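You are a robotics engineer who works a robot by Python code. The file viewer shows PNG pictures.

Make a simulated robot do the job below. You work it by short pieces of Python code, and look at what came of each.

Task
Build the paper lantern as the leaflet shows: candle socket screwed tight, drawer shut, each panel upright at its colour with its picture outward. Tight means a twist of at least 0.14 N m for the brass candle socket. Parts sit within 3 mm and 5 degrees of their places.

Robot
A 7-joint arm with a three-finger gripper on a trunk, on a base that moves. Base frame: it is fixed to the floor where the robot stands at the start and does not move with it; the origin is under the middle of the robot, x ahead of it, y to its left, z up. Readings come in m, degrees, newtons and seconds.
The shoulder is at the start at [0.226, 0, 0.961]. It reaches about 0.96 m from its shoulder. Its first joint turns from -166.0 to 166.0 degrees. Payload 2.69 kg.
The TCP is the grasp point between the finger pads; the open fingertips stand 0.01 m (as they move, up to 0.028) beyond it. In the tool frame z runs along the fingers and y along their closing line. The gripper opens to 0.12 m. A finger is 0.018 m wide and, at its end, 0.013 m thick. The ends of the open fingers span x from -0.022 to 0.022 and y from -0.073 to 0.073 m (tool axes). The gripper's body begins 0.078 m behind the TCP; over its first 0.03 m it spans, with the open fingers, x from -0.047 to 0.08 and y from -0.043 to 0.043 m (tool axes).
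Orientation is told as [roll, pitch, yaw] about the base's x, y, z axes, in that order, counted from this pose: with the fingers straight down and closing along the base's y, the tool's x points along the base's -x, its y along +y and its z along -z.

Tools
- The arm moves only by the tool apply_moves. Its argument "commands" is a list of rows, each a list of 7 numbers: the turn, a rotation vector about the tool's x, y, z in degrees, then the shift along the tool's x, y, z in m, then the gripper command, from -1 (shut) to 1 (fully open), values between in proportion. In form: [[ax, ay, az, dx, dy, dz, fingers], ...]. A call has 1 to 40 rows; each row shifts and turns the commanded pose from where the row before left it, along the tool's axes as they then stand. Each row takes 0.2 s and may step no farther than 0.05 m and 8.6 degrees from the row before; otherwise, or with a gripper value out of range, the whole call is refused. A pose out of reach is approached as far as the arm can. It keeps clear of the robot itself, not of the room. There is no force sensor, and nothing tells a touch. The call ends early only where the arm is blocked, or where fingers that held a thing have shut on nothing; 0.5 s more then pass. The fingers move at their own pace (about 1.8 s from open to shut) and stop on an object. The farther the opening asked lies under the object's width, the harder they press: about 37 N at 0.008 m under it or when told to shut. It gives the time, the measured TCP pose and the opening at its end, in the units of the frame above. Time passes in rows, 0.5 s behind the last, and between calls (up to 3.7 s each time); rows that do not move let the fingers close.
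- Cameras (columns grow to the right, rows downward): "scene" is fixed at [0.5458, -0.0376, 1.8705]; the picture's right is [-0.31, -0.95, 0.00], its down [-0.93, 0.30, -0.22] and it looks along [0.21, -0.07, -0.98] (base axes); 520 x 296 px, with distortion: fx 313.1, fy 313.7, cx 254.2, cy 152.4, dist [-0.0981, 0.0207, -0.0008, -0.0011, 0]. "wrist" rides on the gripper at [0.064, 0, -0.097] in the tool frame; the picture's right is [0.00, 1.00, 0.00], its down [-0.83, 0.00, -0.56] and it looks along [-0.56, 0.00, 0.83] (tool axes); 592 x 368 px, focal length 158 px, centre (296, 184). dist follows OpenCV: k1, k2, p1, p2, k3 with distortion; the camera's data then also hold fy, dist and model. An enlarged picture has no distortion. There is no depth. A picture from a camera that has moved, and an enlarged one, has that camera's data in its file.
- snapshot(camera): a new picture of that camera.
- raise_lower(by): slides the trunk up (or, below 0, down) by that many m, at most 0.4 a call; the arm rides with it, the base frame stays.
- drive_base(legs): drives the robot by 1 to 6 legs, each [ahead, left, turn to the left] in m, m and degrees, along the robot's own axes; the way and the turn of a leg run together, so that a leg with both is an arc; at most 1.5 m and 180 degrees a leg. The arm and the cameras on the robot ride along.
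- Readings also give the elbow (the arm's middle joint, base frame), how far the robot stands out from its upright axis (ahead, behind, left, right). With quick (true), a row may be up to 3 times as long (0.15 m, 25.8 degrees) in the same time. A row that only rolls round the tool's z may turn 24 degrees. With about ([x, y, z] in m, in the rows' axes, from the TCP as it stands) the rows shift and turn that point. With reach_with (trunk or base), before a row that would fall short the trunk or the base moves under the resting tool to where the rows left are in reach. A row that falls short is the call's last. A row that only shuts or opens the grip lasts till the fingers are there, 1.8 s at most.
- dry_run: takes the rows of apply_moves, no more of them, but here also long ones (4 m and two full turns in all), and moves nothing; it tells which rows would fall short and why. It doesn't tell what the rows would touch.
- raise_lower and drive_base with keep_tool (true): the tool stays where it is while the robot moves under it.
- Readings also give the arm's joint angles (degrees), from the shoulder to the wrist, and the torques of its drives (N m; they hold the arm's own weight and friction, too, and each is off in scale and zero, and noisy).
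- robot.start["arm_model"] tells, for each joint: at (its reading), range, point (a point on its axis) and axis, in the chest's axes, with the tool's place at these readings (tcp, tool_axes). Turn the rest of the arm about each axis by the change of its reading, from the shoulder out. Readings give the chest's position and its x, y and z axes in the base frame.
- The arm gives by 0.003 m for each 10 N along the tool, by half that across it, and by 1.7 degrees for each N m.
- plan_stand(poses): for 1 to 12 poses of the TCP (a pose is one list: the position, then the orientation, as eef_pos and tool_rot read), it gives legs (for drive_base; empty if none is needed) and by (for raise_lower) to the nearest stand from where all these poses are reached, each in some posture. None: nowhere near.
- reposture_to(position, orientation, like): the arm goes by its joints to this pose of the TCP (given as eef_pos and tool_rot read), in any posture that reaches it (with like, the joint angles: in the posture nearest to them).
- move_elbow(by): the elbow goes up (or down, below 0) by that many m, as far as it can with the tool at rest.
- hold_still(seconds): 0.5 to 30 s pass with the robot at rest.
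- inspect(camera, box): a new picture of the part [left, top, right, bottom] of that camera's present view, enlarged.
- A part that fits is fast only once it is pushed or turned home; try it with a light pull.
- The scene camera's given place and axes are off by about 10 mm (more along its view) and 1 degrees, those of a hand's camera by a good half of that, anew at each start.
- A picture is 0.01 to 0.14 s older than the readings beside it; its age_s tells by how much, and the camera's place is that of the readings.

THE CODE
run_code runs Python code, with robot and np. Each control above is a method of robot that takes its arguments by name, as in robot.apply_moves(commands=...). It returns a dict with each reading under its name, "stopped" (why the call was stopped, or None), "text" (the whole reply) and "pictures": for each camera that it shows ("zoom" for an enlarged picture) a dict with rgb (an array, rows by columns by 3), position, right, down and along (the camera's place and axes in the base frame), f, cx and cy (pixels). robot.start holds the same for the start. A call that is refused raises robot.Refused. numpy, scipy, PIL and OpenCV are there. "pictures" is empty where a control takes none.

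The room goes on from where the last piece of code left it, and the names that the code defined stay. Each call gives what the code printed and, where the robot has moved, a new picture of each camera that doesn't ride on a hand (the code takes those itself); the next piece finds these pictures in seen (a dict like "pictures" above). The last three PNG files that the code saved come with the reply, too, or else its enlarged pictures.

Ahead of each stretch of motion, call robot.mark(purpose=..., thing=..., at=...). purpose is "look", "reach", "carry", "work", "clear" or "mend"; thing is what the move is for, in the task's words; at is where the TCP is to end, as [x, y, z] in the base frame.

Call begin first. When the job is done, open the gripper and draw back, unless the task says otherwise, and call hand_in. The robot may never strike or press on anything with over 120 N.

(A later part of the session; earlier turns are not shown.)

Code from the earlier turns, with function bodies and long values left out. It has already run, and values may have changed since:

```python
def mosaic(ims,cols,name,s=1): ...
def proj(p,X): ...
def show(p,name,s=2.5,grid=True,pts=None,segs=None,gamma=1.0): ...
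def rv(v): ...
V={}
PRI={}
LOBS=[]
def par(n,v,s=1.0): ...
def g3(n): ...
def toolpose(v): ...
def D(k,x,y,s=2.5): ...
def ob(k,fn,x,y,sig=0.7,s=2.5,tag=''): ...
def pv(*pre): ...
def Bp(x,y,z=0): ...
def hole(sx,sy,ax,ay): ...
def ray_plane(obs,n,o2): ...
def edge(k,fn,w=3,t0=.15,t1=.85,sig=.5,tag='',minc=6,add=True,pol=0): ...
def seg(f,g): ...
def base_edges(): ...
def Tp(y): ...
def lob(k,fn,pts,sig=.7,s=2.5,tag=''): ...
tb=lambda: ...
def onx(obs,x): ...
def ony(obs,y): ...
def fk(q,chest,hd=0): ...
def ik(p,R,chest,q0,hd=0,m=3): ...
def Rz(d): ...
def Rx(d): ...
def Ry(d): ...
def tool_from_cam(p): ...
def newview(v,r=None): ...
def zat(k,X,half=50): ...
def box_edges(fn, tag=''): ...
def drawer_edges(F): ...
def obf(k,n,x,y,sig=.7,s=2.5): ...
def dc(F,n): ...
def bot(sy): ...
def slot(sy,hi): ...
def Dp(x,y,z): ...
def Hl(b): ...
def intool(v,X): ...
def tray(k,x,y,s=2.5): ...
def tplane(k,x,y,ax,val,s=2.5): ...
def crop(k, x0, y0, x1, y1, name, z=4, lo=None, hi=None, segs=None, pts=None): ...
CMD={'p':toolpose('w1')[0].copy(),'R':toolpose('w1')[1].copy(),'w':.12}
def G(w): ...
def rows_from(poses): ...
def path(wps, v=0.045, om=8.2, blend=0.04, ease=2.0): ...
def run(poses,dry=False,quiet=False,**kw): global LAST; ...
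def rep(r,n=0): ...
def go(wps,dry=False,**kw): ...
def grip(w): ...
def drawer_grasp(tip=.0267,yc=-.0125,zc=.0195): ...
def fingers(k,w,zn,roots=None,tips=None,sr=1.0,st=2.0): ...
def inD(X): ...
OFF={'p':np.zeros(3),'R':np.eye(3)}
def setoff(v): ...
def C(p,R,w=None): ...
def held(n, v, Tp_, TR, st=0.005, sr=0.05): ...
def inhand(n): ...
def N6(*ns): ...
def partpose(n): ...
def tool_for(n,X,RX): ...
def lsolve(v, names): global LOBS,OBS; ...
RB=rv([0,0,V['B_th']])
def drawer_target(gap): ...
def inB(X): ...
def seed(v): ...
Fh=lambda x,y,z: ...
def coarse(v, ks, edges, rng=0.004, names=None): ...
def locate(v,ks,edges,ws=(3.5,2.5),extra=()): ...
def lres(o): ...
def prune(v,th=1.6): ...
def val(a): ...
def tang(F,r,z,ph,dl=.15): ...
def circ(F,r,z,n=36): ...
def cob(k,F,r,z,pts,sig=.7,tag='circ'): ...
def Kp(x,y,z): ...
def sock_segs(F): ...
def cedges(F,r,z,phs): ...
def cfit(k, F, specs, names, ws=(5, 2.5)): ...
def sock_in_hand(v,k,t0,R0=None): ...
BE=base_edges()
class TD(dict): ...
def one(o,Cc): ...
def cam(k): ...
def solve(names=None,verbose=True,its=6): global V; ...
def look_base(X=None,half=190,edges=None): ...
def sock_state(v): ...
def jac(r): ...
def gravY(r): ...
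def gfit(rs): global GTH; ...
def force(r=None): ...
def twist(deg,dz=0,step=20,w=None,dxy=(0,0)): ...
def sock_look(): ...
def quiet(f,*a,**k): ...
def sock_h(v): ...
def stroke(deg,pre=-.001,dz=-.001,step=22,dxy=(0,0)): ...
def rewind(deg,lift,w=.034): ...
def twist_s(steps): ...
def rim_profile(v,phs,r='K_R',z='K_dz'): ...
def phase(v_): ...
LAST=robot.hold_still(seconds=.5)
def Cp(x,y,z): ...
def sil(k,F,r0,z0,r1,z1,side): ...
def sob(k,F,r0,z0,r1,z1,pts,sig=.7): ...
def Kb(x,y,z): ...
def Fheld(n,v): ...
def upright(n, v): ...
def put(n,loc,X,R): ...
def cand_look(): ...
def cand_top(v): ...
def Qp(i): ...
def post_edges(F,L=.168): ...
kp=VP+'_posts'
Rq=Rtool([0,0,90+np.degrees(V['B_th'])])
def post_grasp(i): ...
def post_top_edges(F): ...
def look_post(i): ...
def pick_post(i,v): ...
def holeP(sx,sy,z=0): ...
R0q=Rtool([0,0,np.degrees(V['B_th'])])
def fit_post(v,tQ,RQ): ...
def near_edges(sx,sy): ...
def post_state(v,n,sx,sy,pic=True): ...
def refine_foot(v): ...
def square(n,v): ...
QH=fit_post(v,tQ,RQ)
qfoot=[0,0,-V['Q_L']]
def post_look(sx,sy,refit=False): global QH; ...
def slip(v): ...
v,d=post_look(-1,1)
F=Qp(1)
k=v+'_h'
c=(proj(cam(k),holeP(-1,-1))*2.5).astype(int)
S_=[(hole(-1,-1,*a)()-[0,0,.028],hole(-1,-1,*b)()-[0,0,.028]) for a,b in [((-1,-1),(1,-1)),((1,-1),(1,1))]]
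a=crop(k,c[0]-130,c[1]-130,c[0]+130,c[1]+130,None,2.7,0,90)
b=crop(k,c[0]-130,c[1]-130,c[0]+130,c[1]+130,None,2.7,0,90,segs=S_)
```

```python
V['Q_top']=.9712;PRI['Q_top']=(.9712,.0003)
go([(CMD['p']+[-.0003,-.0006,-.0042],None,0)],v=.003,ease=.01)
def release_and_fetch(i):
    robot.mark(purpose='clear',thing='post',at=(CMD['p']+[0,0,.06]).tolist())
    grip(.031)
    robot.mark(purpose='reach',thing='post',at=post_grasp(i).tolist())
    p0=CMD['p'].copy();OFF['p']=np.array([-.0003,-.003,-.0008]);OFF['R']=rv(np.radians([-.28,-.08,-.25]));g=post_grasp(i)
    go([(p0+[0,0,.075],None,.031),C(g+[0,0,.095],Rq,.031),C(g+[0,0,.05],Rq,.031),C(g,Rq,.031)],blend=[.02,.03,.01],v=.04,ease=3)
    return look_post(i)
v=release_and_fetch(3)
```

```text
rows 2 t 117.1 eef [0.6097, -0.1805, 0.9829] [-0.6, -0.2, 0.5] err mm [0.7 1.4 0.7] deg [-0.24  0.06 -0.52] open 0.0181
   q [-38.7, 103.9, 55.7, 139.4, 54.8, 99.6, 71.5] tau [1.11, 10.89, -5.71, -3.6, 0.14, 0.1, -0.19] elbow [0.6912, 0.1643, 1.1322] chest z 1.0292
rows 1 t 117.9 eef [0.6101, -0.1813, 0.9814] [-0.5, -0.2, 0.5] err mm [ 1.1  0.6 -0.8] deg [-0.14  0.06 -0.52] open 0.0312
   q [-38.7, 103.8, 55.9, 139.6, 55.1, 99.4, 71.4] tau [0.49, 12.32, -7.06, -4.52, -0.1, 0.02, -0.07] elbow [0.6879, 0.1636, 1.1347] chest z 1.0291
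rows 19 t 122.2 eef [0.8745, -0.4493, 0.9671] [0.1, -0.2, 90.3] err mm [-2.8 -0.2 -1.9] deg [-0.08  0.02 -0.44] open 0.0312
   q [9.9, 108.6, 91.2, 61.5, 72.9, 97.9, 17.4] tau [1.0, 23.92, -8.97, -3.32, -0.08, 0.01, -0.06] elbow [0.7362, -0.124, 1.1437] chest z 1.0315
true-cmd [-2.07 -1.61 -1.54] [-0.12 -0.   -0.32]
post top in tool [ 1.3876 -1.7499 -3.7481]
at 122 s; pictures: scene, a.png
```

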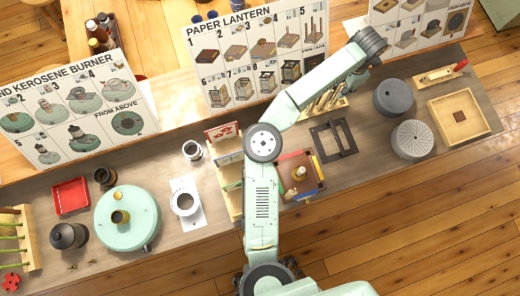

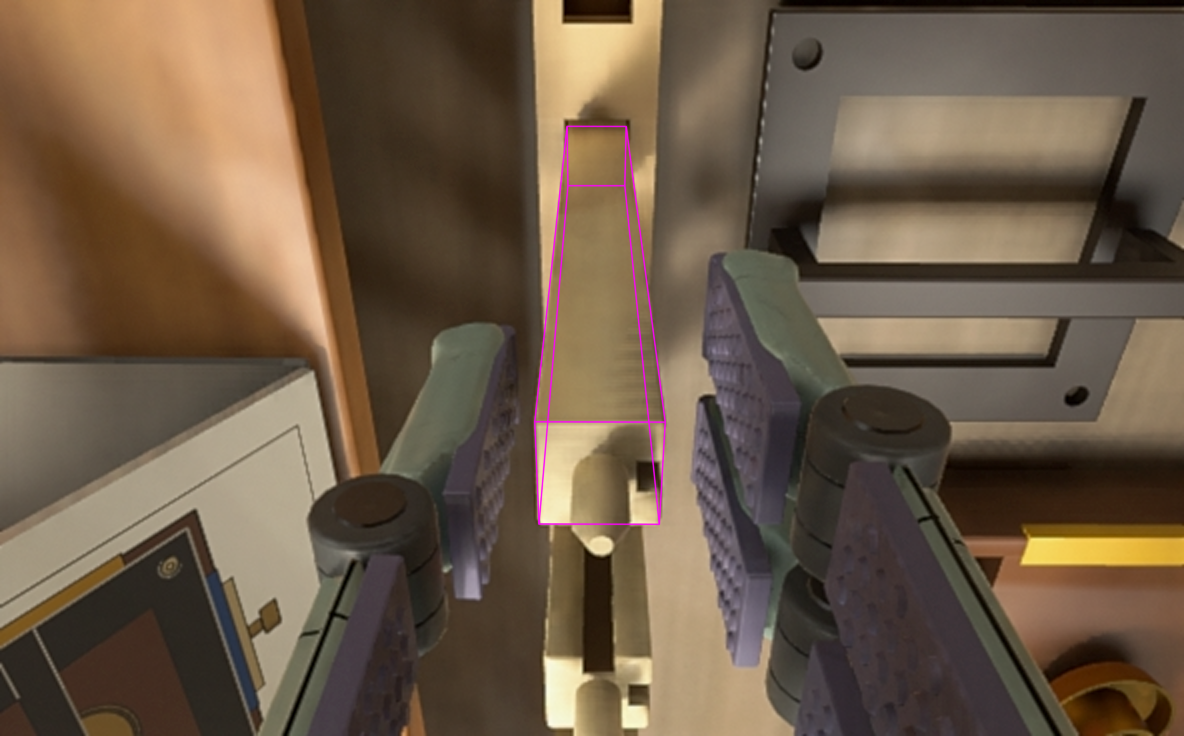

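```python
def pick_post(i,v):
    p,R=toolpose(v);t=intool(v,Qp(i)(0,0,0));q=CMD['p']+R[:,1]*t[1]
    run([(q,CMD['R'],.008),(q,CMD['R'],.008)]);t[1]=0;return t,R.T@rv([0,0,V['B_th']])
def carry_post(sx,sy,Rt_,tQ,RQ,via=()):
    S=Rt_@RQ;Rt_=rv(np.cross(S[:,2],[0,0,1]))@Rt_
    pp=holeP(sx,sy,V['Q_L']+.010)-Rt_@tQ
    robot.mark(purpose='carry',thing='post',at=(pp-[0,0,.038]).tolist())
    p0=CMD['p'].copy();OFF['p']=np.array([0.,-.0003,-.0018]);OFF['R']=rv(np.radians([-.05,0.03,-.4]))
    go([(p0+[0,0,.035],None,None),(p0+[-.035,.005,.088],None,None)]+[C([*q,pp[2]+.04],Rt_) for q in via]+[C(pp+[0,0,.035],Rt_),C(pp,Rt_)],blend=[.012,.03]+[.04]*len(via)+[.012],v=.04,ease=3)
    global QH
    v=quiet(look_base,Bp(0,0,0),130);zat(v+'_foot',holeP(sx,sy),49);refine_foot(v);QH=fit_post(v,tQ,RQ);d=post_state(v,QH,sx,sy);setoff(v)
    show(v+'_base','b.png',s=2,grid=False,segs=[e() for e,t in BE]);return v,d
par('B_hs',.0091,.00005)
tQ,RQ=pick_post(3,v)
v,d=carry_post(-1,-1,R0q,tQ,RQ)
```

```text
rows 2 t 122.7 eef [0.8753, -0.4511, 0.9675] [0.1, -0.2, 90.3] err mm [-3.8 -2.1 -1.5] deg [-0.08  0.02 -0.44] open 0.018
   q [10.2, 108.6, 91.4, 60.7, 73.0, 98.0, 17.9] tau [0.77, 24.11, -8.59, -2.72, -0.02, 0.12, -0.11] elbow [0.7343, -0.1255, 1.1459] chest z 1.0315
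rows 18 t 126.7 eef [0.6095, -0.3011, 1.0203] [0.2, 0.0, 0.7] err mm [-1.5  1.2 -0.5] deg [ 0.07  0.2  -0.19] open 0.018
   q [-14.5, 109.1, 61.8, 122.4, 58.2, 101.8, 63.3] tau [0.96, 13.16, -8.7, -4.78, -0.16, -0.02, -0.18] elbow [0.7342, 0.0231, 1.164] chest z 1.0315
post edges [1, 1, 1, 1, 1, 1, 1, 1] res 0.78
FOOT mm [-0.33  1.67 10.  ] tilt deg [ 0.33 -0.25] yaw 0.35
true-cmd [-0.15  0.63 -1.38] [ 0.07  0.15 -0.06]
at 127 s; pictures: scene, a.png, b.png
```

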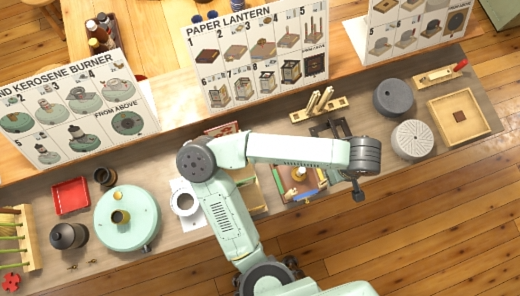

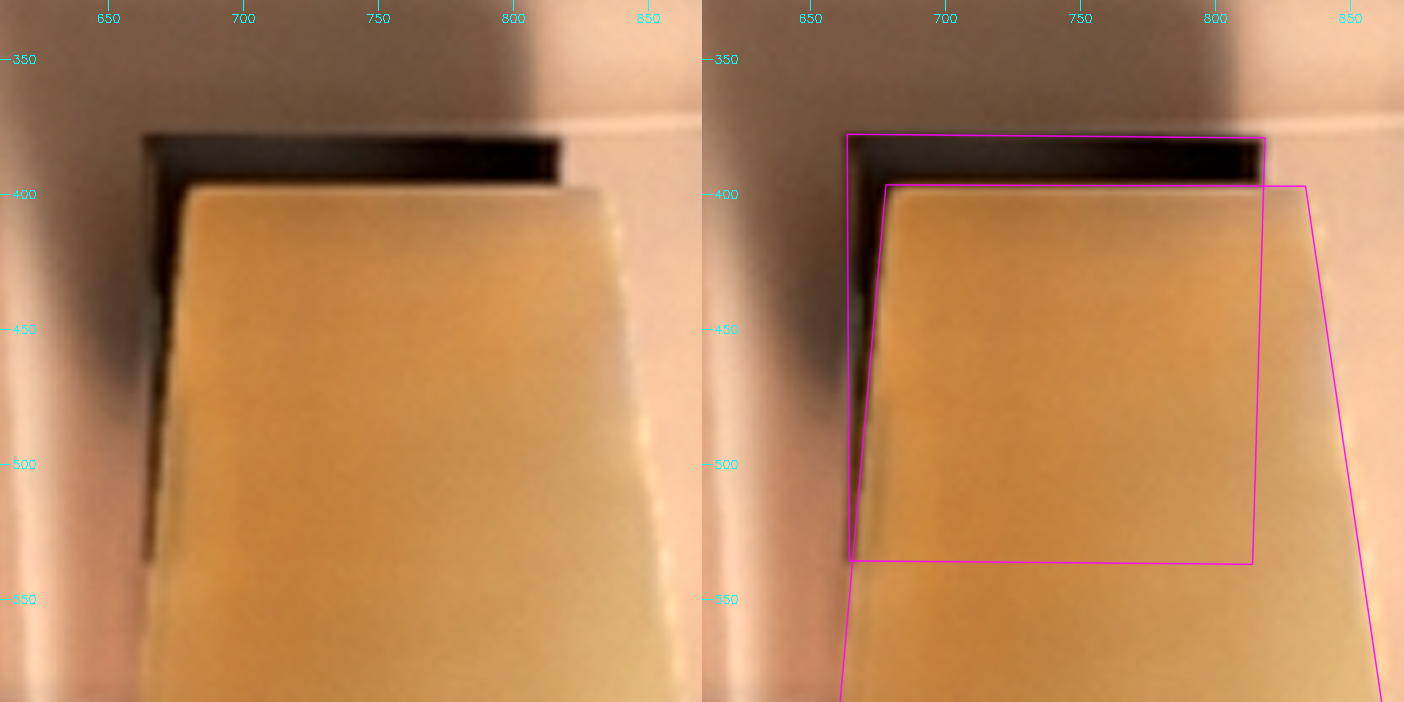

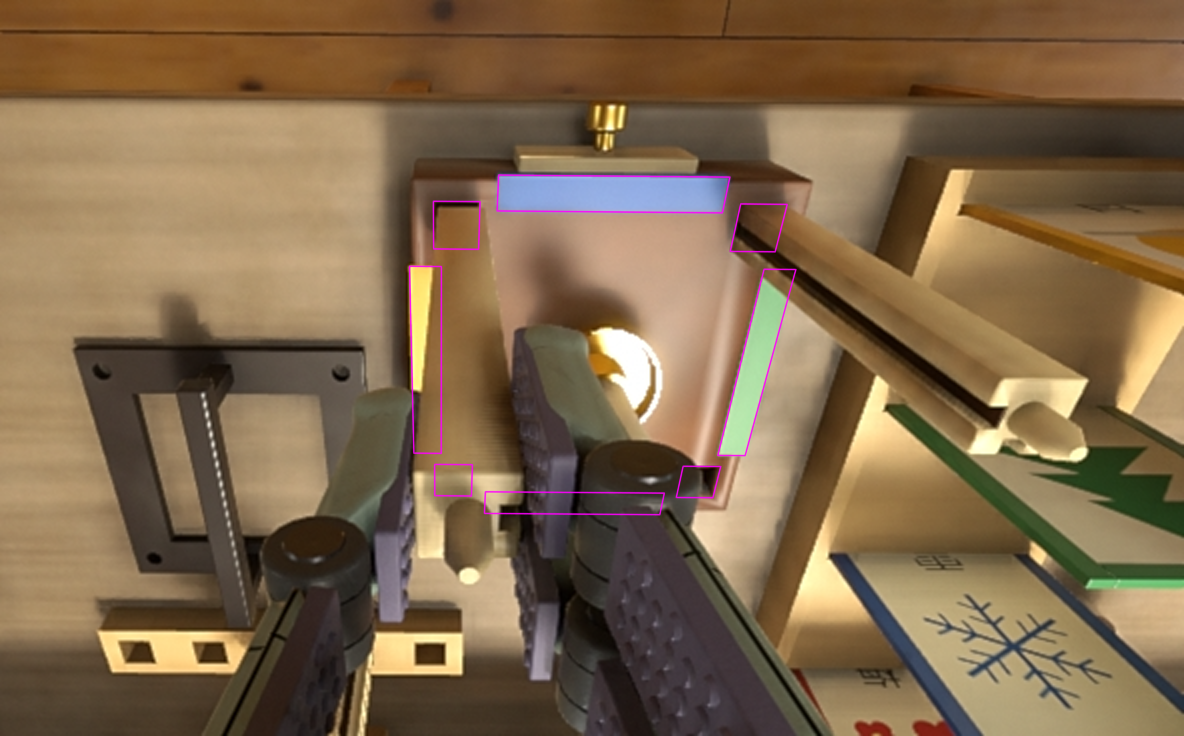

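```python
def insert_post(v,sx,sy):
    Ru=square(QH,v)
    go([put(QH,qfoot,holeP(sx,sy,.007),Ru),put(QH,qfoot,holeP(sx,sy,.0018),Ru)],v=.004,ease=1,blend=0)
    v,d=post_look(sx,sy)
    if np.linalg.norm(d[:2])>.002: print('too far');return v,False
    p0=CMD['p'].copy();R_=CMD['R'].copy();c=-RB@[d[0],d[1],0]
    run([(p0+c+[0,0,-.0008],R_,.008),(p0+c+[0,0,-.0035],R_,.008),(p0+c+[0,0,-d[2]-.0055],R_,.008)])
    v,d=post_look(sx,sy)
    if d[2]>-.0035 or quiet(force)[2]<-5: print('not in');return v,False
    return seat_post(sx,sy,d)
def seat_post(sx,sy,d):
    robot.mark(purpose='work',thing='post',at=(CMD['p']+OFF['p']-[0,0,.028+d[2]]).tolist())
    go([(CMD['p']-RB@[d[0],d[1],0]*.7+[0,0,-d[2]-.028-.003],None,0)],v=.007,ease=1.5)
    v,d=post_look(sx,sy);slip(v);return v,d[2]<-.0268
v,ok=insert_post(v,-1,-1);print(ok)
```

```text
rows 4 t 128.0 eef [0.6103, -0.3039, 1.0119] [0.0, -0.5, 0.3] err mm [ 0.  -0.7 -0.7] deg [ 0.12  0.03 -0.25] open 0.018
   q [-14.4, 108.6, 62.6, 123.2, 59.4, 101.2, 63.5] tau [1.31, 13.19, -8.96, -5.01, -0.08, 0.07, -0.1] elbow [0.7357, 0.0233, 1.1615] chest z 1.0316
FOOT mm [ 1.31 -0.23  2.19] tilt deg [-0.2 -0.1] yaw -0.11
true-cmd [ 0.53  0.07 -0.99] [ 0.17 -0.05 -0.17]
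force by hand [-0.6 -0.2  1.5] twist 0.008
rows 3 t 128.8 eef [0.609, -0.3027, 1.0047] [0.0, -0.5, 0.3] err mm [ 0.   0.3 -0.2] deg [ 0.12  0.03 -0.25] open 0.018
   q [-14.4, 108.2, 63.2, 124.2, 60.0, 100.5, 63.0] tau [0.24, 12.76, -8.8, -4.3, -0.06, -0.05, -0.16] elbow [0.7406, 0.0234, 1.1589] chest z 1.0316
FOOT mm [-0.31 -0.22 -4.96] tilt deg [-0.18 -0.1 ] yaw -0.11
true-cmd [ 0.28 -0.13 -0.45] [ 0.17 -0.03 -0.17]
force by hand [-0.1  0.3 -0.1] twist -0.052
rows 6 t 130.2 eef [0.61, -0.3044, 0.9815] [0.1, -0.6, 0.4] err mm [ 0.8 -1.6  2.6] deg [ 0.22 -0.07 -0.15] open 0.018
   q [-14.4, 106.8, 65.9, 126.2, 62.5, 98.7, 62.3] tau [1.26, 11.23, -5.43, -2.32, -0.01, -0.44, -0.04] elbow [0.7425, 0.0253, 1.1485] chest z 1.0319
FOOT mm [ -0.36  -0.62 -27.84] tilt deg [-0.27 -0.19] yaw -0.06
true-cmd [-0.25 -0.99  2.71] [ 0.26 -0.11 -0.12]
force by hand [ -0.9  -1.5 -12.1] twist 0.068
slip up mm 0.01 True top over base 160.16
True
at 130 s; pictures: scene, a.png
```

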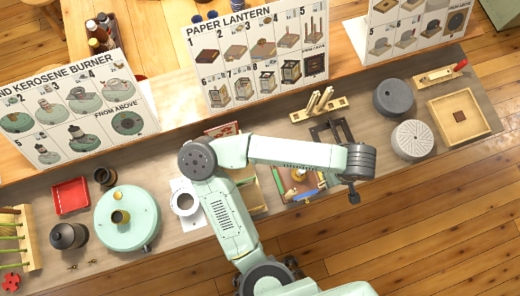

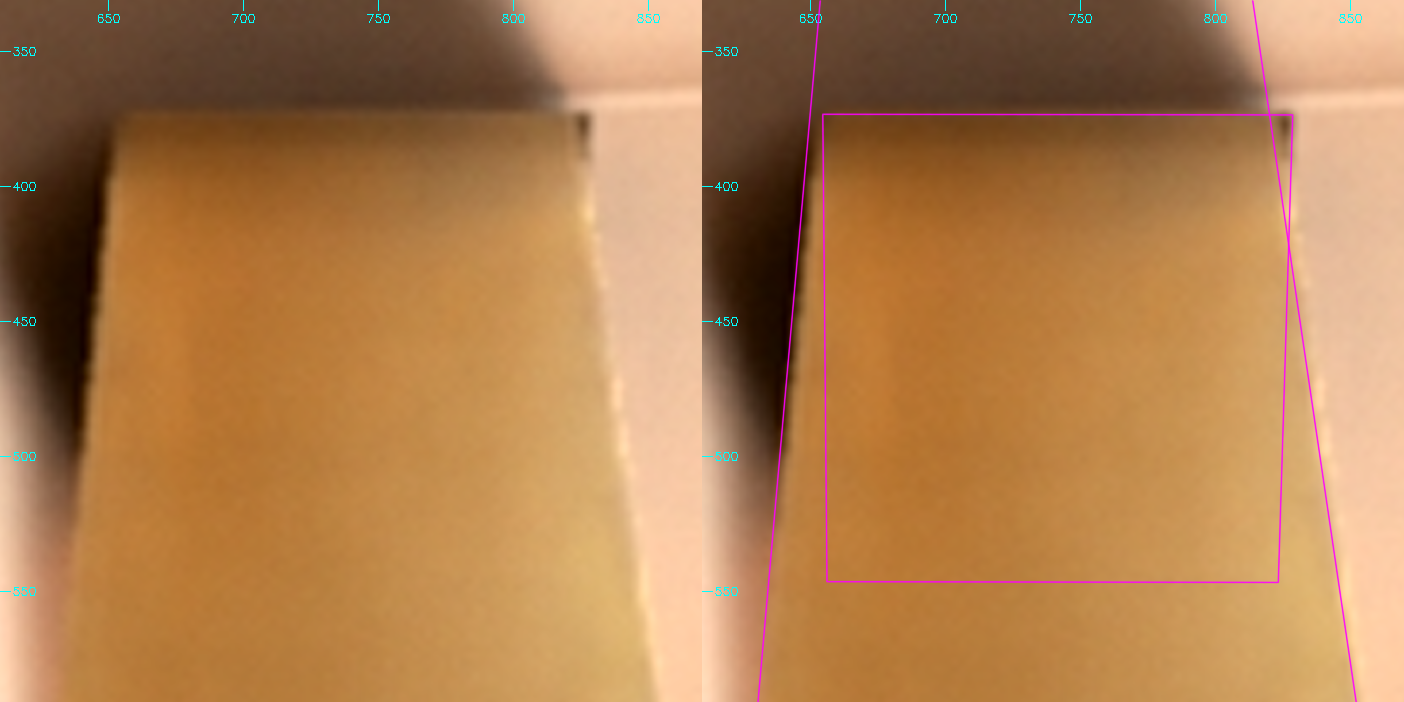

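```python
def release_and_fetch(i):
    robot.mark(purpose='clear',thing='post',at=(CMD['p']+[0,0,.06]).tolist())
    grip(.031)
    robot.mark(purpose='reach',thing='post',at=post_grasp(i).tolist())
    p0=CMD['p'].copy();OFF['p']=np.array([-.0018,-.0016,-.0014]);OFF['R']=rv(np.radians([-.12,0,-.3]));g=post_grasp(i)
    go([(p0+[0,0,.078],None,.031),C(g+[0,0,.095],Rq,.031),C(g+[0,0,.05],Rq,.031),C(g,Rq,.031)],blend=[.02,.03,.01],v=.04,ease=3)
    return look_post(i)
v=release_and_fetch(2)
```

```text
rows 1 t 131.0 eef [0.6087, -0.3032, 0.9778] [-0.3, -0.4, 0.3] err mm [-0.5 -0.4 -1.1] deg [-0.18  0.12 -0.25] open 0.0312
   q [-14.7, 106.3, 66.1, 126.8, 63.0, 98.1, 62.3] tau [0.4, 12.94, -8.94, -3.95, -0.02, 0.01, -0.1] elbow [0.7421, 0.0264, 1.1442] chest z 1.0315
rows 19 t 135.1 eef [0.8768, -0.4071, 0.9712] [-0.2, -0.1, 90.4] err mm [-1.6 -2.8  1.6] deg [-0.02 -0.2  -0.39] open 0.0312
   q [2.0, 111.5, 92.3, 70.0, 69.2, 95.3, 17.1] tau [0.1, 22.62, -9.73, -3.52, -0.18, -0.05, -0.06] elbow [0.7361, -0.0765, 1.1619] chest z 1.0316
true-cmd [ 0.58 -3.25  1.01] [-0.03 -0.25 -0.17]
post top in tool [-1.6799  2.3635 -0.5992]
at 135 s; pictures: scene, a.png
```

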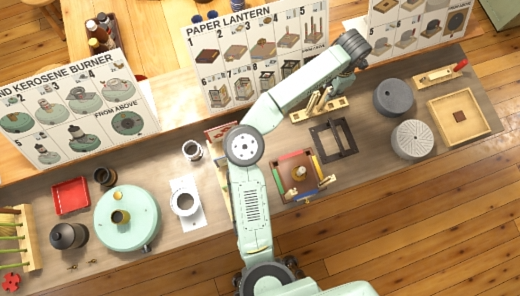

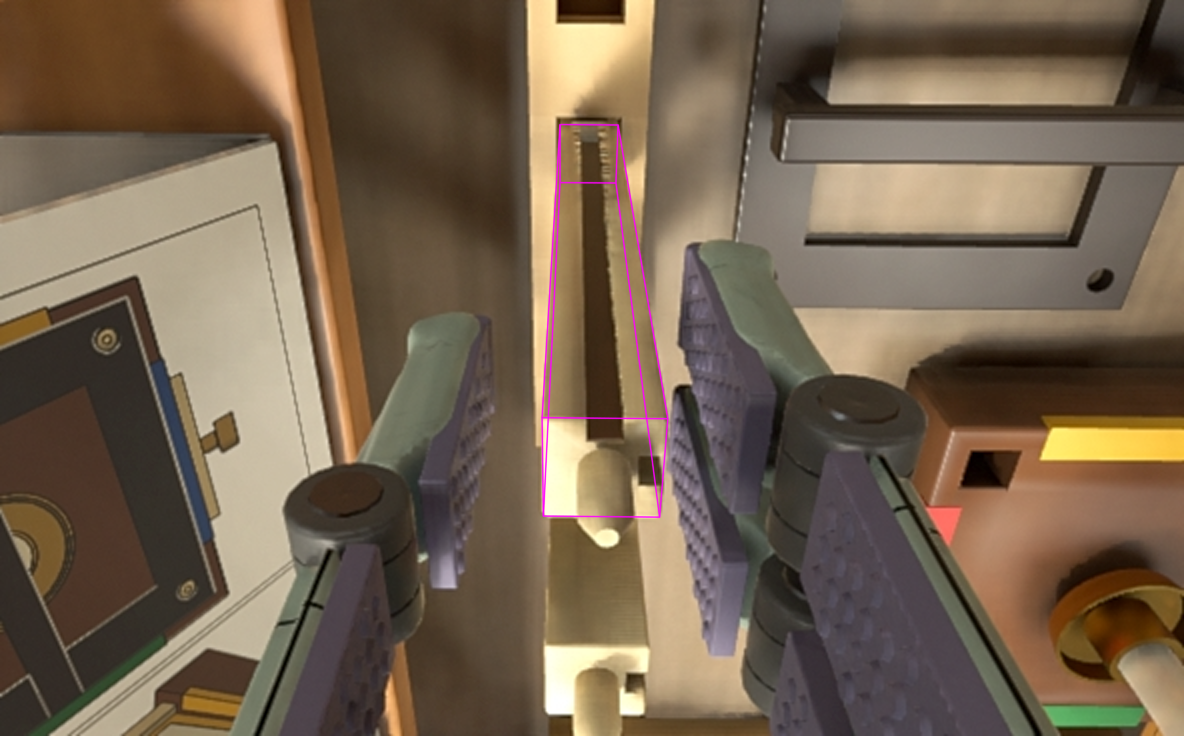

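```python
tQ,RQ=pick_post(2,v)
assert .016<LAST['opening']<.0195,LAST['opening']
v,d=carry_post(1,1,Rq,tQ,RQ)
```

```text
rows 2 t 135.7 eef [0.875, -0.407, 0.9701] [-0.2, -0.1, 90.4] err mm [-1.1 -2.7  0.5] deg [-0.02 -0.2  -0.39] open 0.0178
   q [1.9, 111.5, 92.2, 70.6, 69.2, 95.1, 16.7] tau [0.21, 22.22, -9.42, -3.26, -0.04, 0.01, -0.11] elbow [0.7375, -0.0741, 1.162] chest z 1.0316
rows 13 t 138.5 eef [0.7278, -0.184, 1.024] [-0.2, -0.1, 90.4] err mm [-0.8 -1.   0. ] deg [-0.04  0.08 -0.49] open 0.0178
   q [-40.6, 110.4, 63.6, 119.1, 59.0, 101.3, 3.1] tau [1.18, 13.05, -8.55, -4.61, 0.02, -0.07, -0.1] elbow [0.6759, 0.163, 1.1747] chest z 1.0319
post edges [1, 1, 1, 0, 1, 0, 1, 1] res 1.26
FOOT mm [-0.34 -0.43 12.03] tilt deg [ 0.07 -0.13] yaw 0.13
true-cmd [-0.17 -0.66 -0.06] [ 0.    0.04 -0.28]
at 139 s; pictures: scene, a.png, b.png
```

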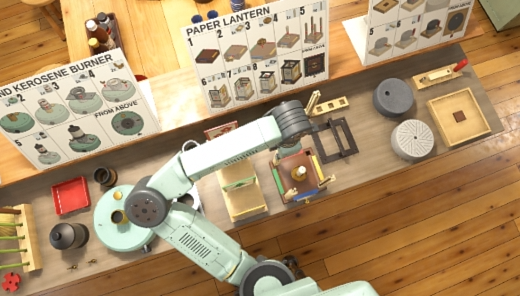

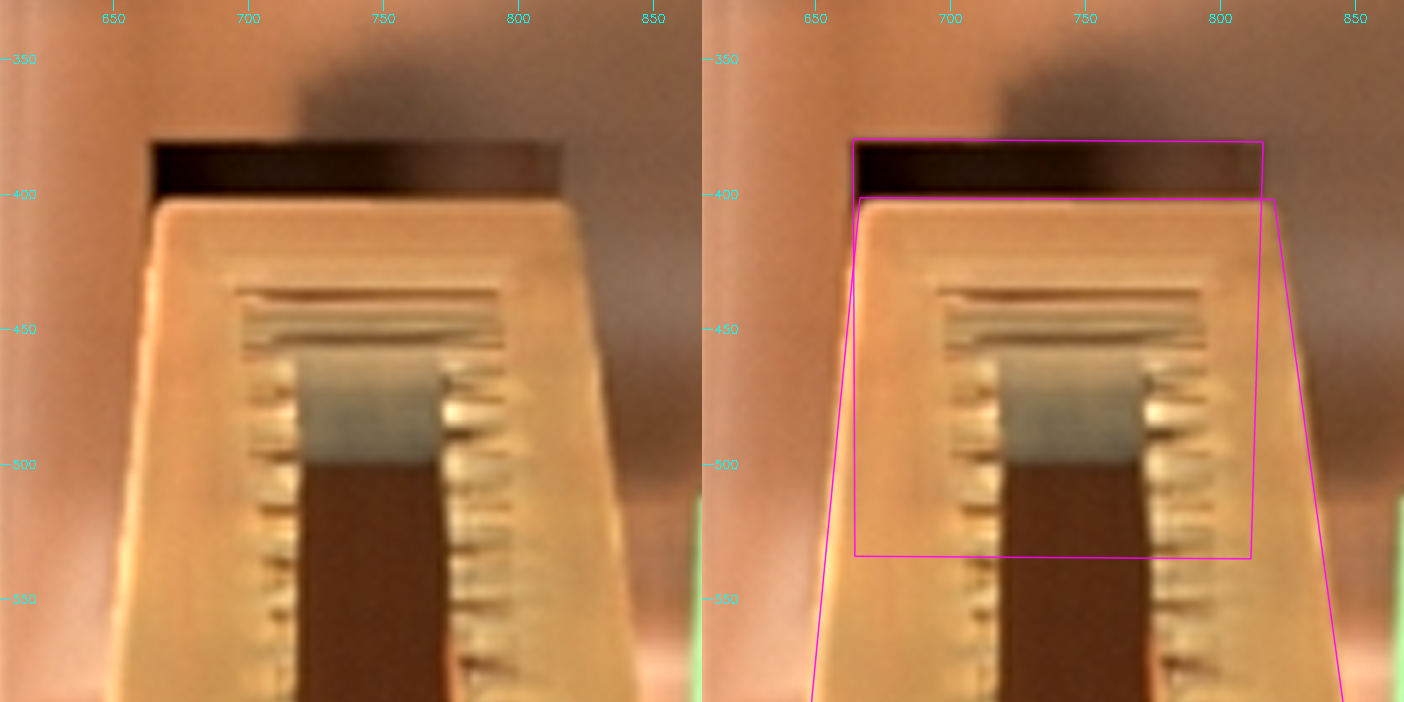

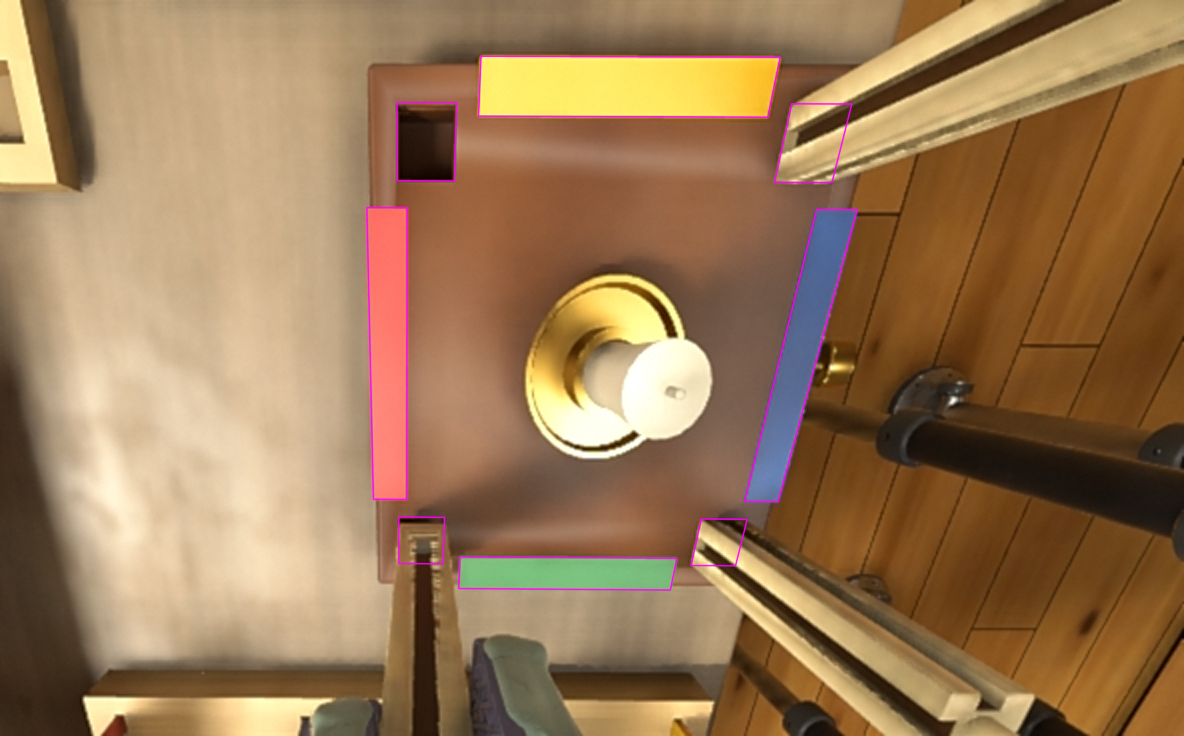

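```python
v,ok=insert_post(v,1,1);print(ok)
if ok: v=release_and_fetch(1)
```

```text
rows 4 t 139.6 eef [0.7291, -0.1831, 1.0127] [-0.2, -0.1, 90.4] err mm [ 0.4 -1.  -1. ] deg [ 0.09  0.15 -0.37] open 0.0178
   q [-40.9, 109.6, 64.7, 120.3, 60.1, 100.3, 3.0] tau [0.19, 13.14, -9.34, -4.8, -0.07, -0.03, -0.04] elbow [0.6761, 0.1628, 1.1648] chest z 1.0319
FOOT mm [0.63 0.35 0.15] tilt deg [ 0.09 -0.11] yaw 0.09
true-cmd [ 0.74 -0.67 -1.71] [ 0.11  0.13 -0.18]
force by hand [0.1 0.3 1.2] twist 0.068
rows 3 t 140.5 eef [0.7292, -0.1838, 1.0061] [-0.2, -0.1, 90.4] err mm [ 1.1 -1.3 -2. ] deg [ 0.09  0.15 -0.37] open 0.0178
   q [-40.8, 109.3, 65.2, 120.9, 60.6, 99.9, 2.7] tau [1.04, 13.63, -8.85, -4.12, -0.14, -0.07, -0.11] elbow [0.6753, 0.1652, 1.1623] chest z 1.0319
FOOT mm [-0.26 -0.39 -4.98] tilt deg [ 0.09 -0.1 ] yaw 0.13
true-cmd [ 0.51 -1.04 -1.19] [ 0.1   0.14 -0.15]
force by hand [-0.7 -0.5 -0.3] twist -0.002
rows 6 t 142.0 eef [0.7286, -0.184, 0.984] [-0.2, 0.0, 90.4] err mm [ 0.3 -1.8  1.9] deg [-0.01  0.15 -0.37] open 0.0178
   q [-41.2, 107.8, 67.6, 123.1, 63.0, 97.9, 2.2] tau [1.23, 12.65, -6.3, -3.05, -0.2, 0.05, -0.11] elbow [0.6786, 0.1697, 1.155] chest z 1.0328
FOOT mm [ -0.2   -0.13 -27.91] tilt deg [ 0.05 -0.07] yaw 0.12
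true-cmd [ 0.23 -0.95  1.9 ] [ 0.07  0.09 -0.15]
force by hand [-0.6 -0.3 -7.7] twist -0.002
slip up mm 0.0 False top over base 160.09
True
rows 1 t 142.8 eef [0.7278, -0.1825, 0.9798] [-0.2, 0.0, 90.4] err mm [-0.5 -0.3 -2.3] deg [-0.01  0.15 -0.37] open 0.0312
   q [-41.4, 107.5, 68.0, 123.6, 63.3, 97.6, 2.2] tau [0.45, 14.19, -9.47, -4.29, -0.12, 0.03, -0.1] elbow [0.6804, 0.1693, 1.1518] chest z 1.0325
rows 14 t 146.0 eef [0.8778, -0.3594, 0.9681] [-0.3, -0.1, 90.4] err mm [ 0.2 -1.3 -1.5] deg [-0.02 -0.3  -0.4 ] open 0.0312
   q [-6.3, 108.3, 85.8, 78.8, 73.0, 97.4, 15.3] tau [0.52, 21.37, -10.41, -2.74, -0.11, -0.03, -0.16] elbow [0.7458, -0.0265, 1.1495] chest z 1.0326
true-cmd [-0.18 -2.13 -2.12] [ 0.01 -0.32 -0.2 ]
post top in tool [-0.5523  1.592  -3.7286]
at 146 s; pictures: scene, a.png
```

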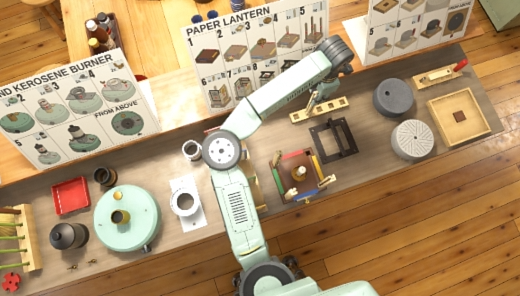

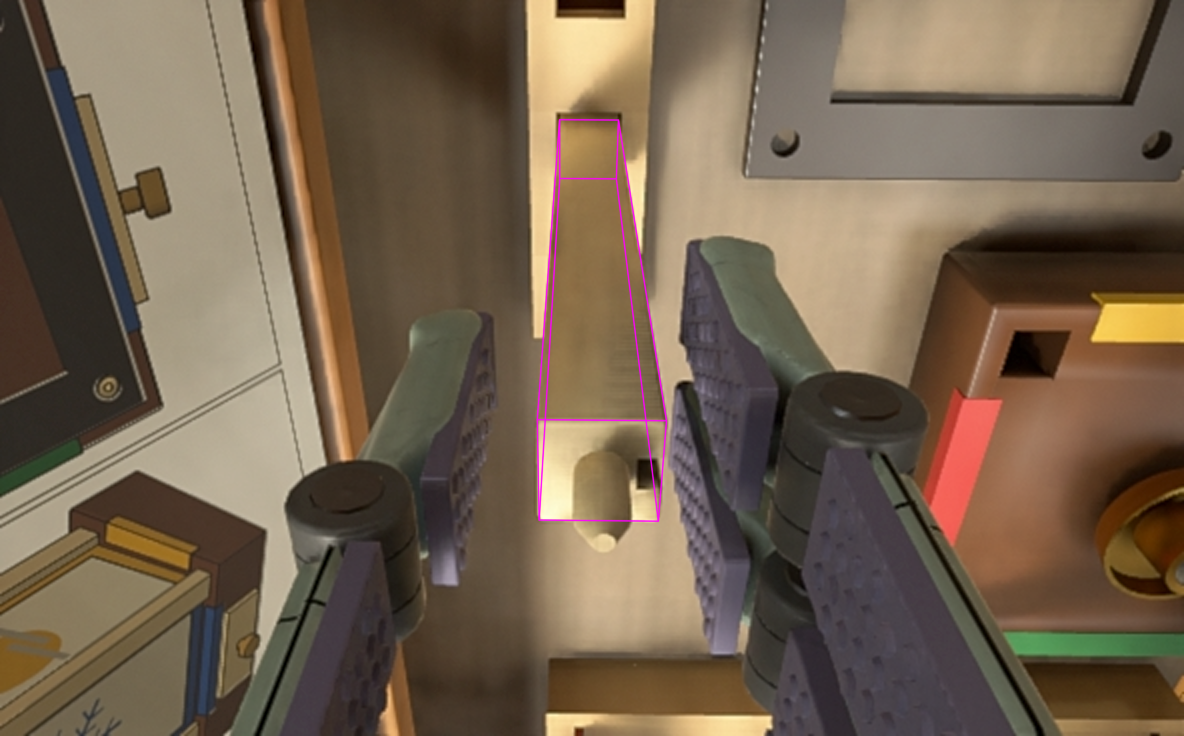

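```python
tQ,RQ=pick_post(1,v)
assert .016<LAST['opening']<.0195,LAST['opening']
v,d=carry_post(1,-1,Rq,tQ,RQ)
if np.linalg.norm(d[:2])<.004: v,ok=insert_post(v,1,-1);print(ok)
show(v+'_full','c.png')
```

```text
rows 2 t 146.6 eef [0.8761, -0.3591, 0.9676] [0.1, -0.2, 90.5] err mm [ 0.1 -0.9 -2. ] deg [ 0.08  0.1  -0.29] open 0.0181
   q [-6.2, 108.2, 85.8, 78.5, 72.7, 97.8, 15.4] tau [0.81, 21.24, -10.1, -2.89, -0.07, 0.0, -0.13] elbow [0.7473, -0.0278, 1.1467] chest z 1.0326
rows 10 t 148.9 eef [0.7304, -0.3034, 1.0201] [0.0, -0.1, 90.5] err mm [ 0.7 -1.5 -0.7] deg [-0.08  0.35 -0.39] open 0.0181
   q [-20.6, 114.9, 72.5, 107.9, 60.9, 97.6, -3.6] tau [0.69, 14.49, -9.36, -4.38, 0.02, -0.09, -0.06] elbow [0.7189, 0.0532, 1.1921] chest z 1.0326
post edges [1, 1, 1, 1, 1, 1, 1, 1] res 0.74
FOOT mm [ 0.13 -1.75 11.26] tilt deg [-0.05  0.21] yaw 0.28
true-cmd [-0.04 -0.63 -0.72] [-0.03  0.29 -0.32]
rows 4 t 150.0 eef [0.729, -0.3023, 1.0098] [-0.1, -0.1, 90.5] err mm [-0.7 -1.5 -1.6] deg [-0.28  0.2  -0.11] open 0.0181
   q [-20.9, 114.2, 73.3, 109.0, 61.7, 96.7, -3.8] tau [0.41, 14.52, -9.44, -4.26, -0.04, -0.03, -0.09] elbow [0.7203, 0.0545, 1.1879] chest z 1.0326
FOOT mm [ 0.61 -0.55  0.78] tilt deg [-0.1   0.19] yaw 0.31
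true-cmd [ 0.26 -0.58 -1.74] [-0.22  0.19 -0.01]
force by hand [ 0.1  0.1 -0.8] twist 0.018
rows 3 t 151.0 eef [0.7292, -0.3012, 1.0033] [-0.2, -0.2, 90.0] err mm [ 0.1 -1.  -1.8] deg [-0.18  0.1  -0.61] open 0.0181
   q [-20.9, 113.7, 73.7, 109.7, 62.2, 96.2, -3.6] tau [1.18, 14.53, -9.83, -4.05, 0.0, -0.05, -0.09] elbow [0.7221, 0.0519, 1.1877] chest z 1.0326
FOOT mm [ 0.24 -0.17 -5.25] tilt deg [-0.14  0.14] yaw -0.16
true-cmd [ 0.37 -0.9  -1.49] [-0.17  0.14 -0.48]
force by hand [-0.4 -0.6 -0.5] twist 0.018
rows 6 t 152.7 eef [0.7279, -0.3017, 0.9818] [-0.3, 0.0, 90.0] err mm [-1.  -1.6  2.5] deg [-0.38 -0.   -0.61] open 0.0181
   q [-21.3, 112.3, 75.6, 111.9, 64.3, 94.1, -4.4] tau [0.48, 13.03, -7.32, -2.15, -0.12, 0.13, -0.06] elbow [0.7243, 0.0584, 1.1758] chest z 1.0328
FOOT mm [  0.2   -0.57 -27.03] tilt deg [-0.28  0.32] yaw -0.14
true-cmd [ 0.04 -0.84  2.47] [-0.35 -0.   -0.46]
force by hand [-0.8  0.7 -8. ] twist 0.048
slip up mm -0.29 True top over base 160.67
True
at 153 s; pictures: scene, b.png, a.png, c.png
```

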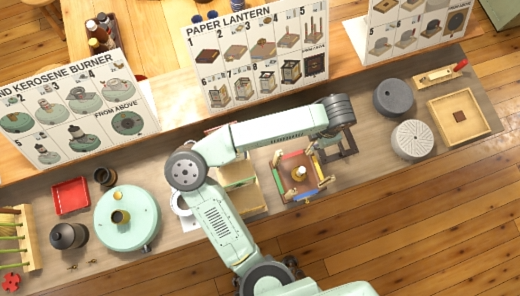

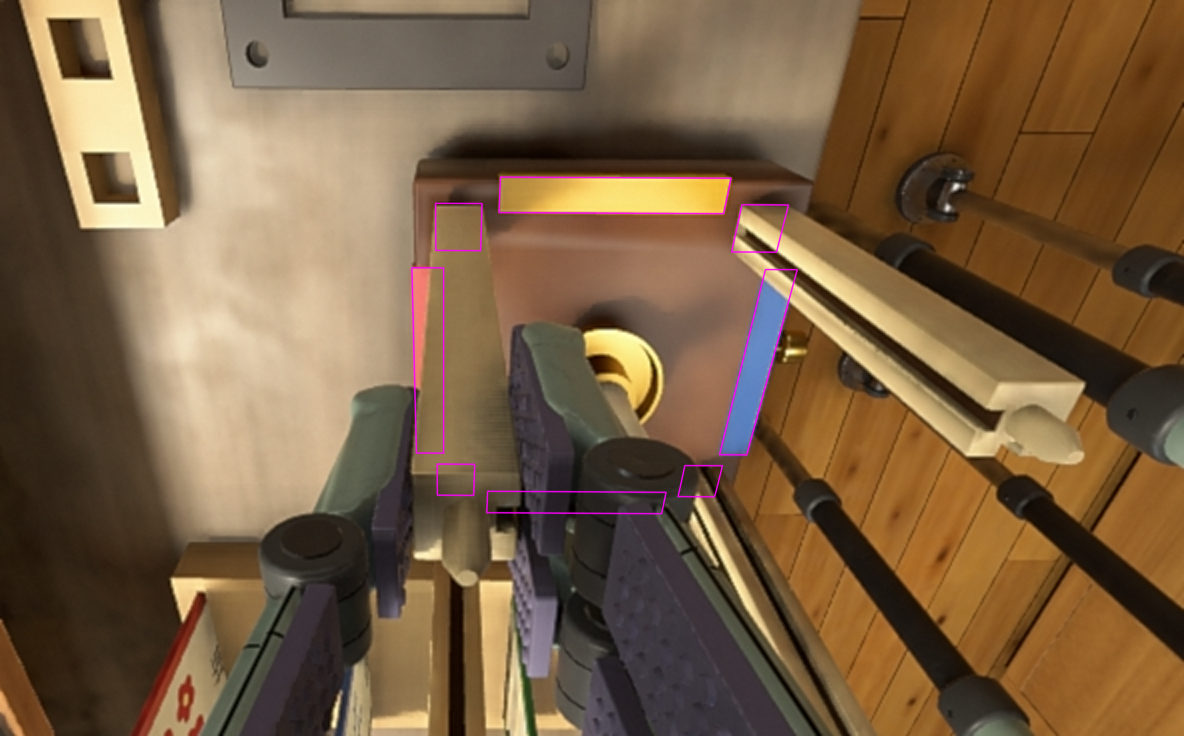

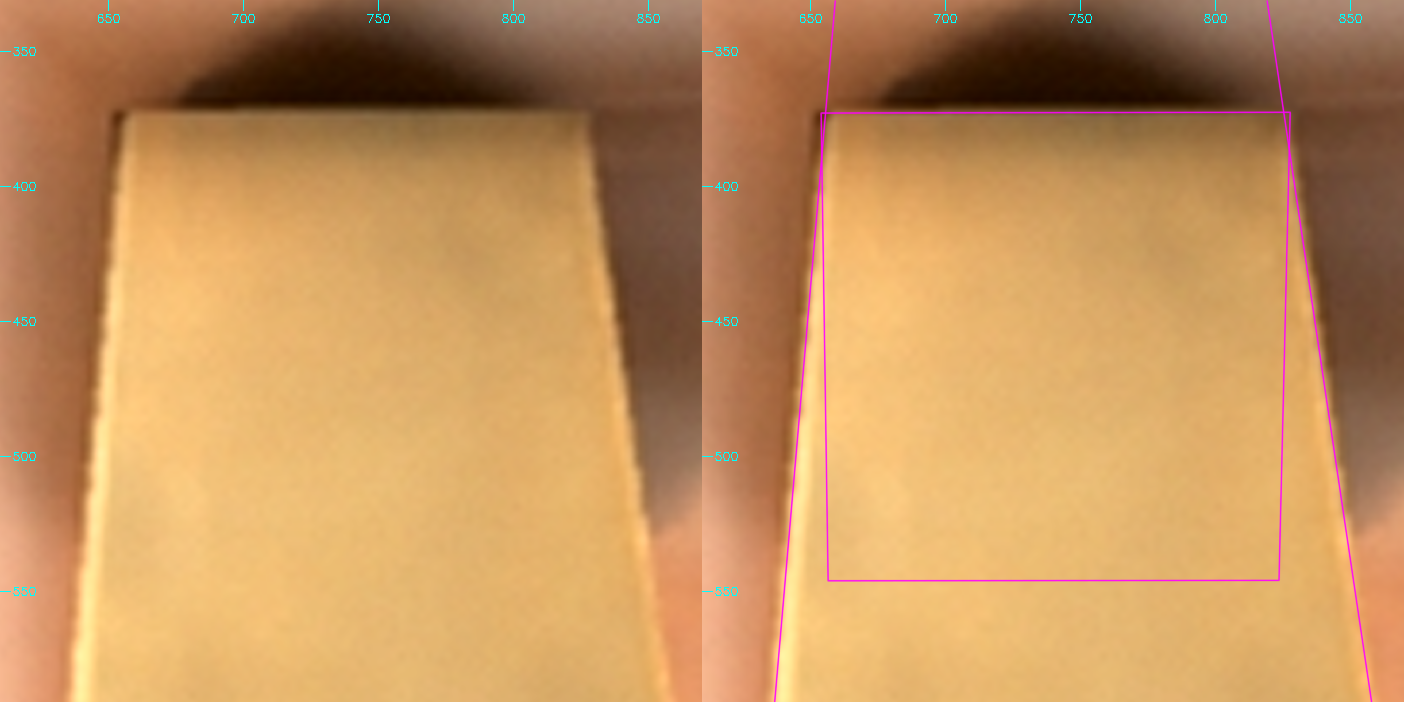

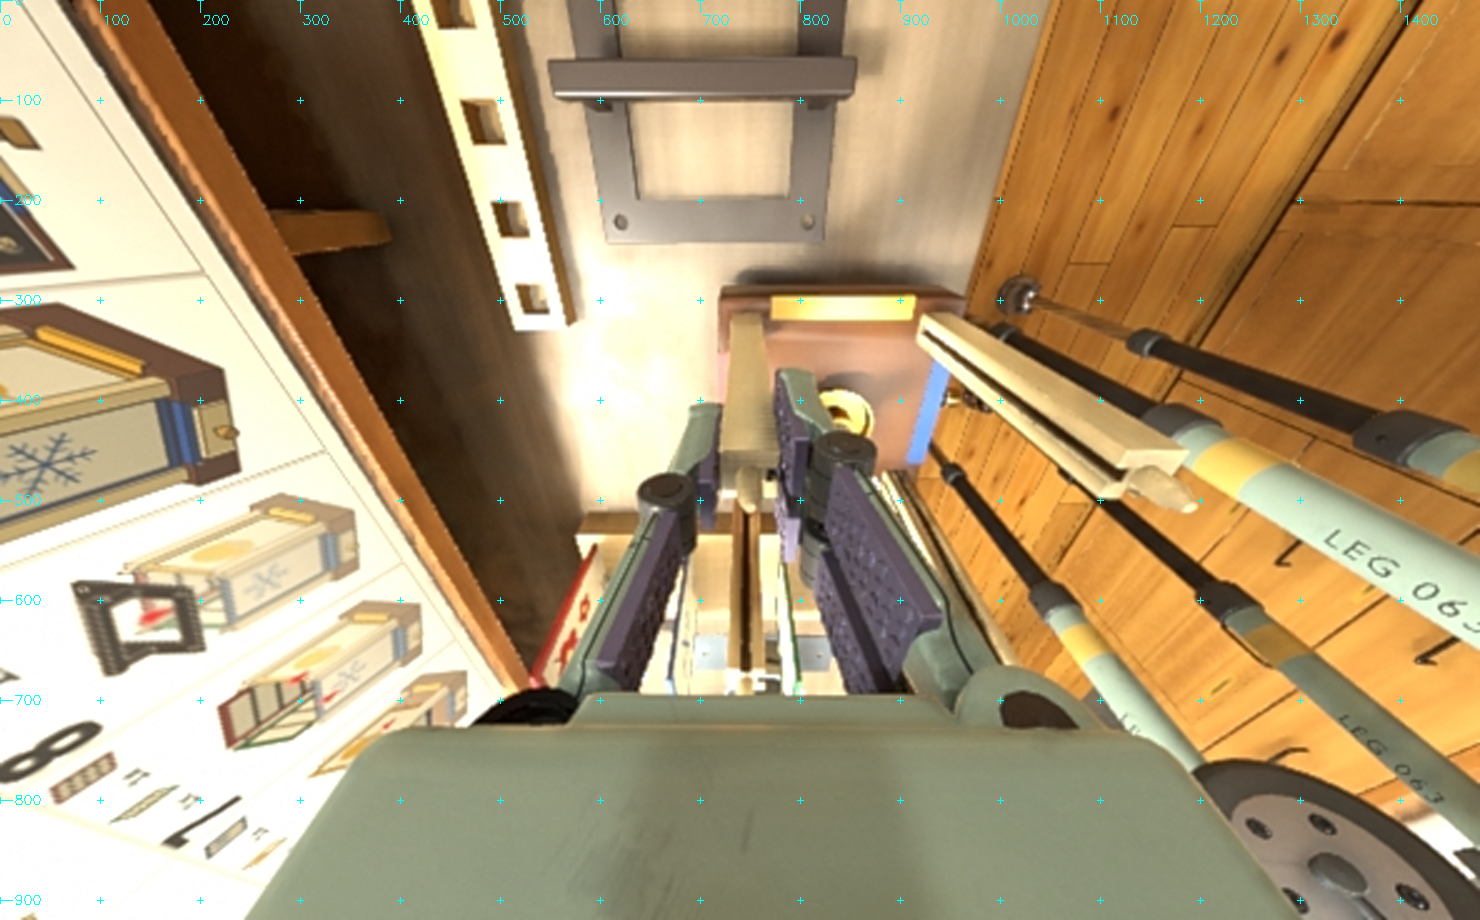

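```python
par('N_w',.0545,.003);par('N_t',.0025,.001);par('N_top',.942,.004);par('N_H',.158,.004)
for c,x in zip('ygbr',(.604,.694,.784,.876)): par('N%s.x'%c,x,.005);par('N%s.y'%c,-.0425,.004)
def Np(c): return lambda x,y,z:np.array([V['N%s.x'%c],V['N%s.y'%c],V['N_top']])+rv([0,0,V['B_th']])@np.array([x,y,z])
def pan_c(F,a,b,z=0): return lambda:F(a*V['N_t'],b*V['N_w'],z)
def pan_edges(F,H=.13): return box_edges(lambda a,b,c:F((2*a-1)*V['N_t'],(2*b-1)*V['N_w'],(c-1)*val(H)))
for k,c,a,b,q in [('w43_p','y',-1,-1,(1220,294)),('w43_p','y',1,-1,(1224,316)),('w43_p','g',-1,-1,(1116,699)),('w43_p','g',1,-1,(1115,713)),('w1_sock','g',-1,1,(476,102)),('w1_sock','g',1,1,(452,135)),
   ('s0_pan','r',1,-1,(664,39)),('s0_pan','r',1,1,(444,106)),('s0_pan','b',1,-1,(726,224)),('s0_pan','b',1,1,(503,295)),('s0_pan','g',1,-1,(788,406)),('s0_pan','g',1,1,(563,480)),('s0_pan','y',1,-1,(850,597)),('s0_pan','y',1,1,(625,672))]:
    ob(k,pan_c(Np(c),a,b),*q,1,tag='pan')
VS=['s0','w43','w1','w33','w2','w4']
lsolve(VS,[n for n in V if n[0]=='N']);pv('N','Ny','Ng','Nb','Nr')
S_=[e() for c in 'ygbr' for e,t in pan_edges(Np(c))]
show('s0_pan','a.png',segs=S_);show('w43_full','b.png',segs=S_);show('w33_base','c.png',segs=S_)
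```

```text
rms 0.71 n 629
  bad w1_base ho-1-1(1, -1)(-1, -1) [-3.5 -4.6]
  bad w33_base L:ho-1-1(1, -1)(-1, -1) [-3.7 -2.6]
N_w=0.0538(0.3)  N_t=0.0019(0.1)  N_top=0.9430(0.5)  N_H=0.1580(4.0)
Ny.x=0.6002(0.3)  Ny.y=-0.0428(0.5)
Ng.x=0.6898(0.4)  Ng.y=-0.0418(0.5)
Nb.x=0.7802(0.9)  Nb.y=-0.0408(0.8)
Nr.x=0.8754(0.9)  Nr.y=-0.0404(0.8)
at 153 s; pictures: a.png, b.png, c.png
```

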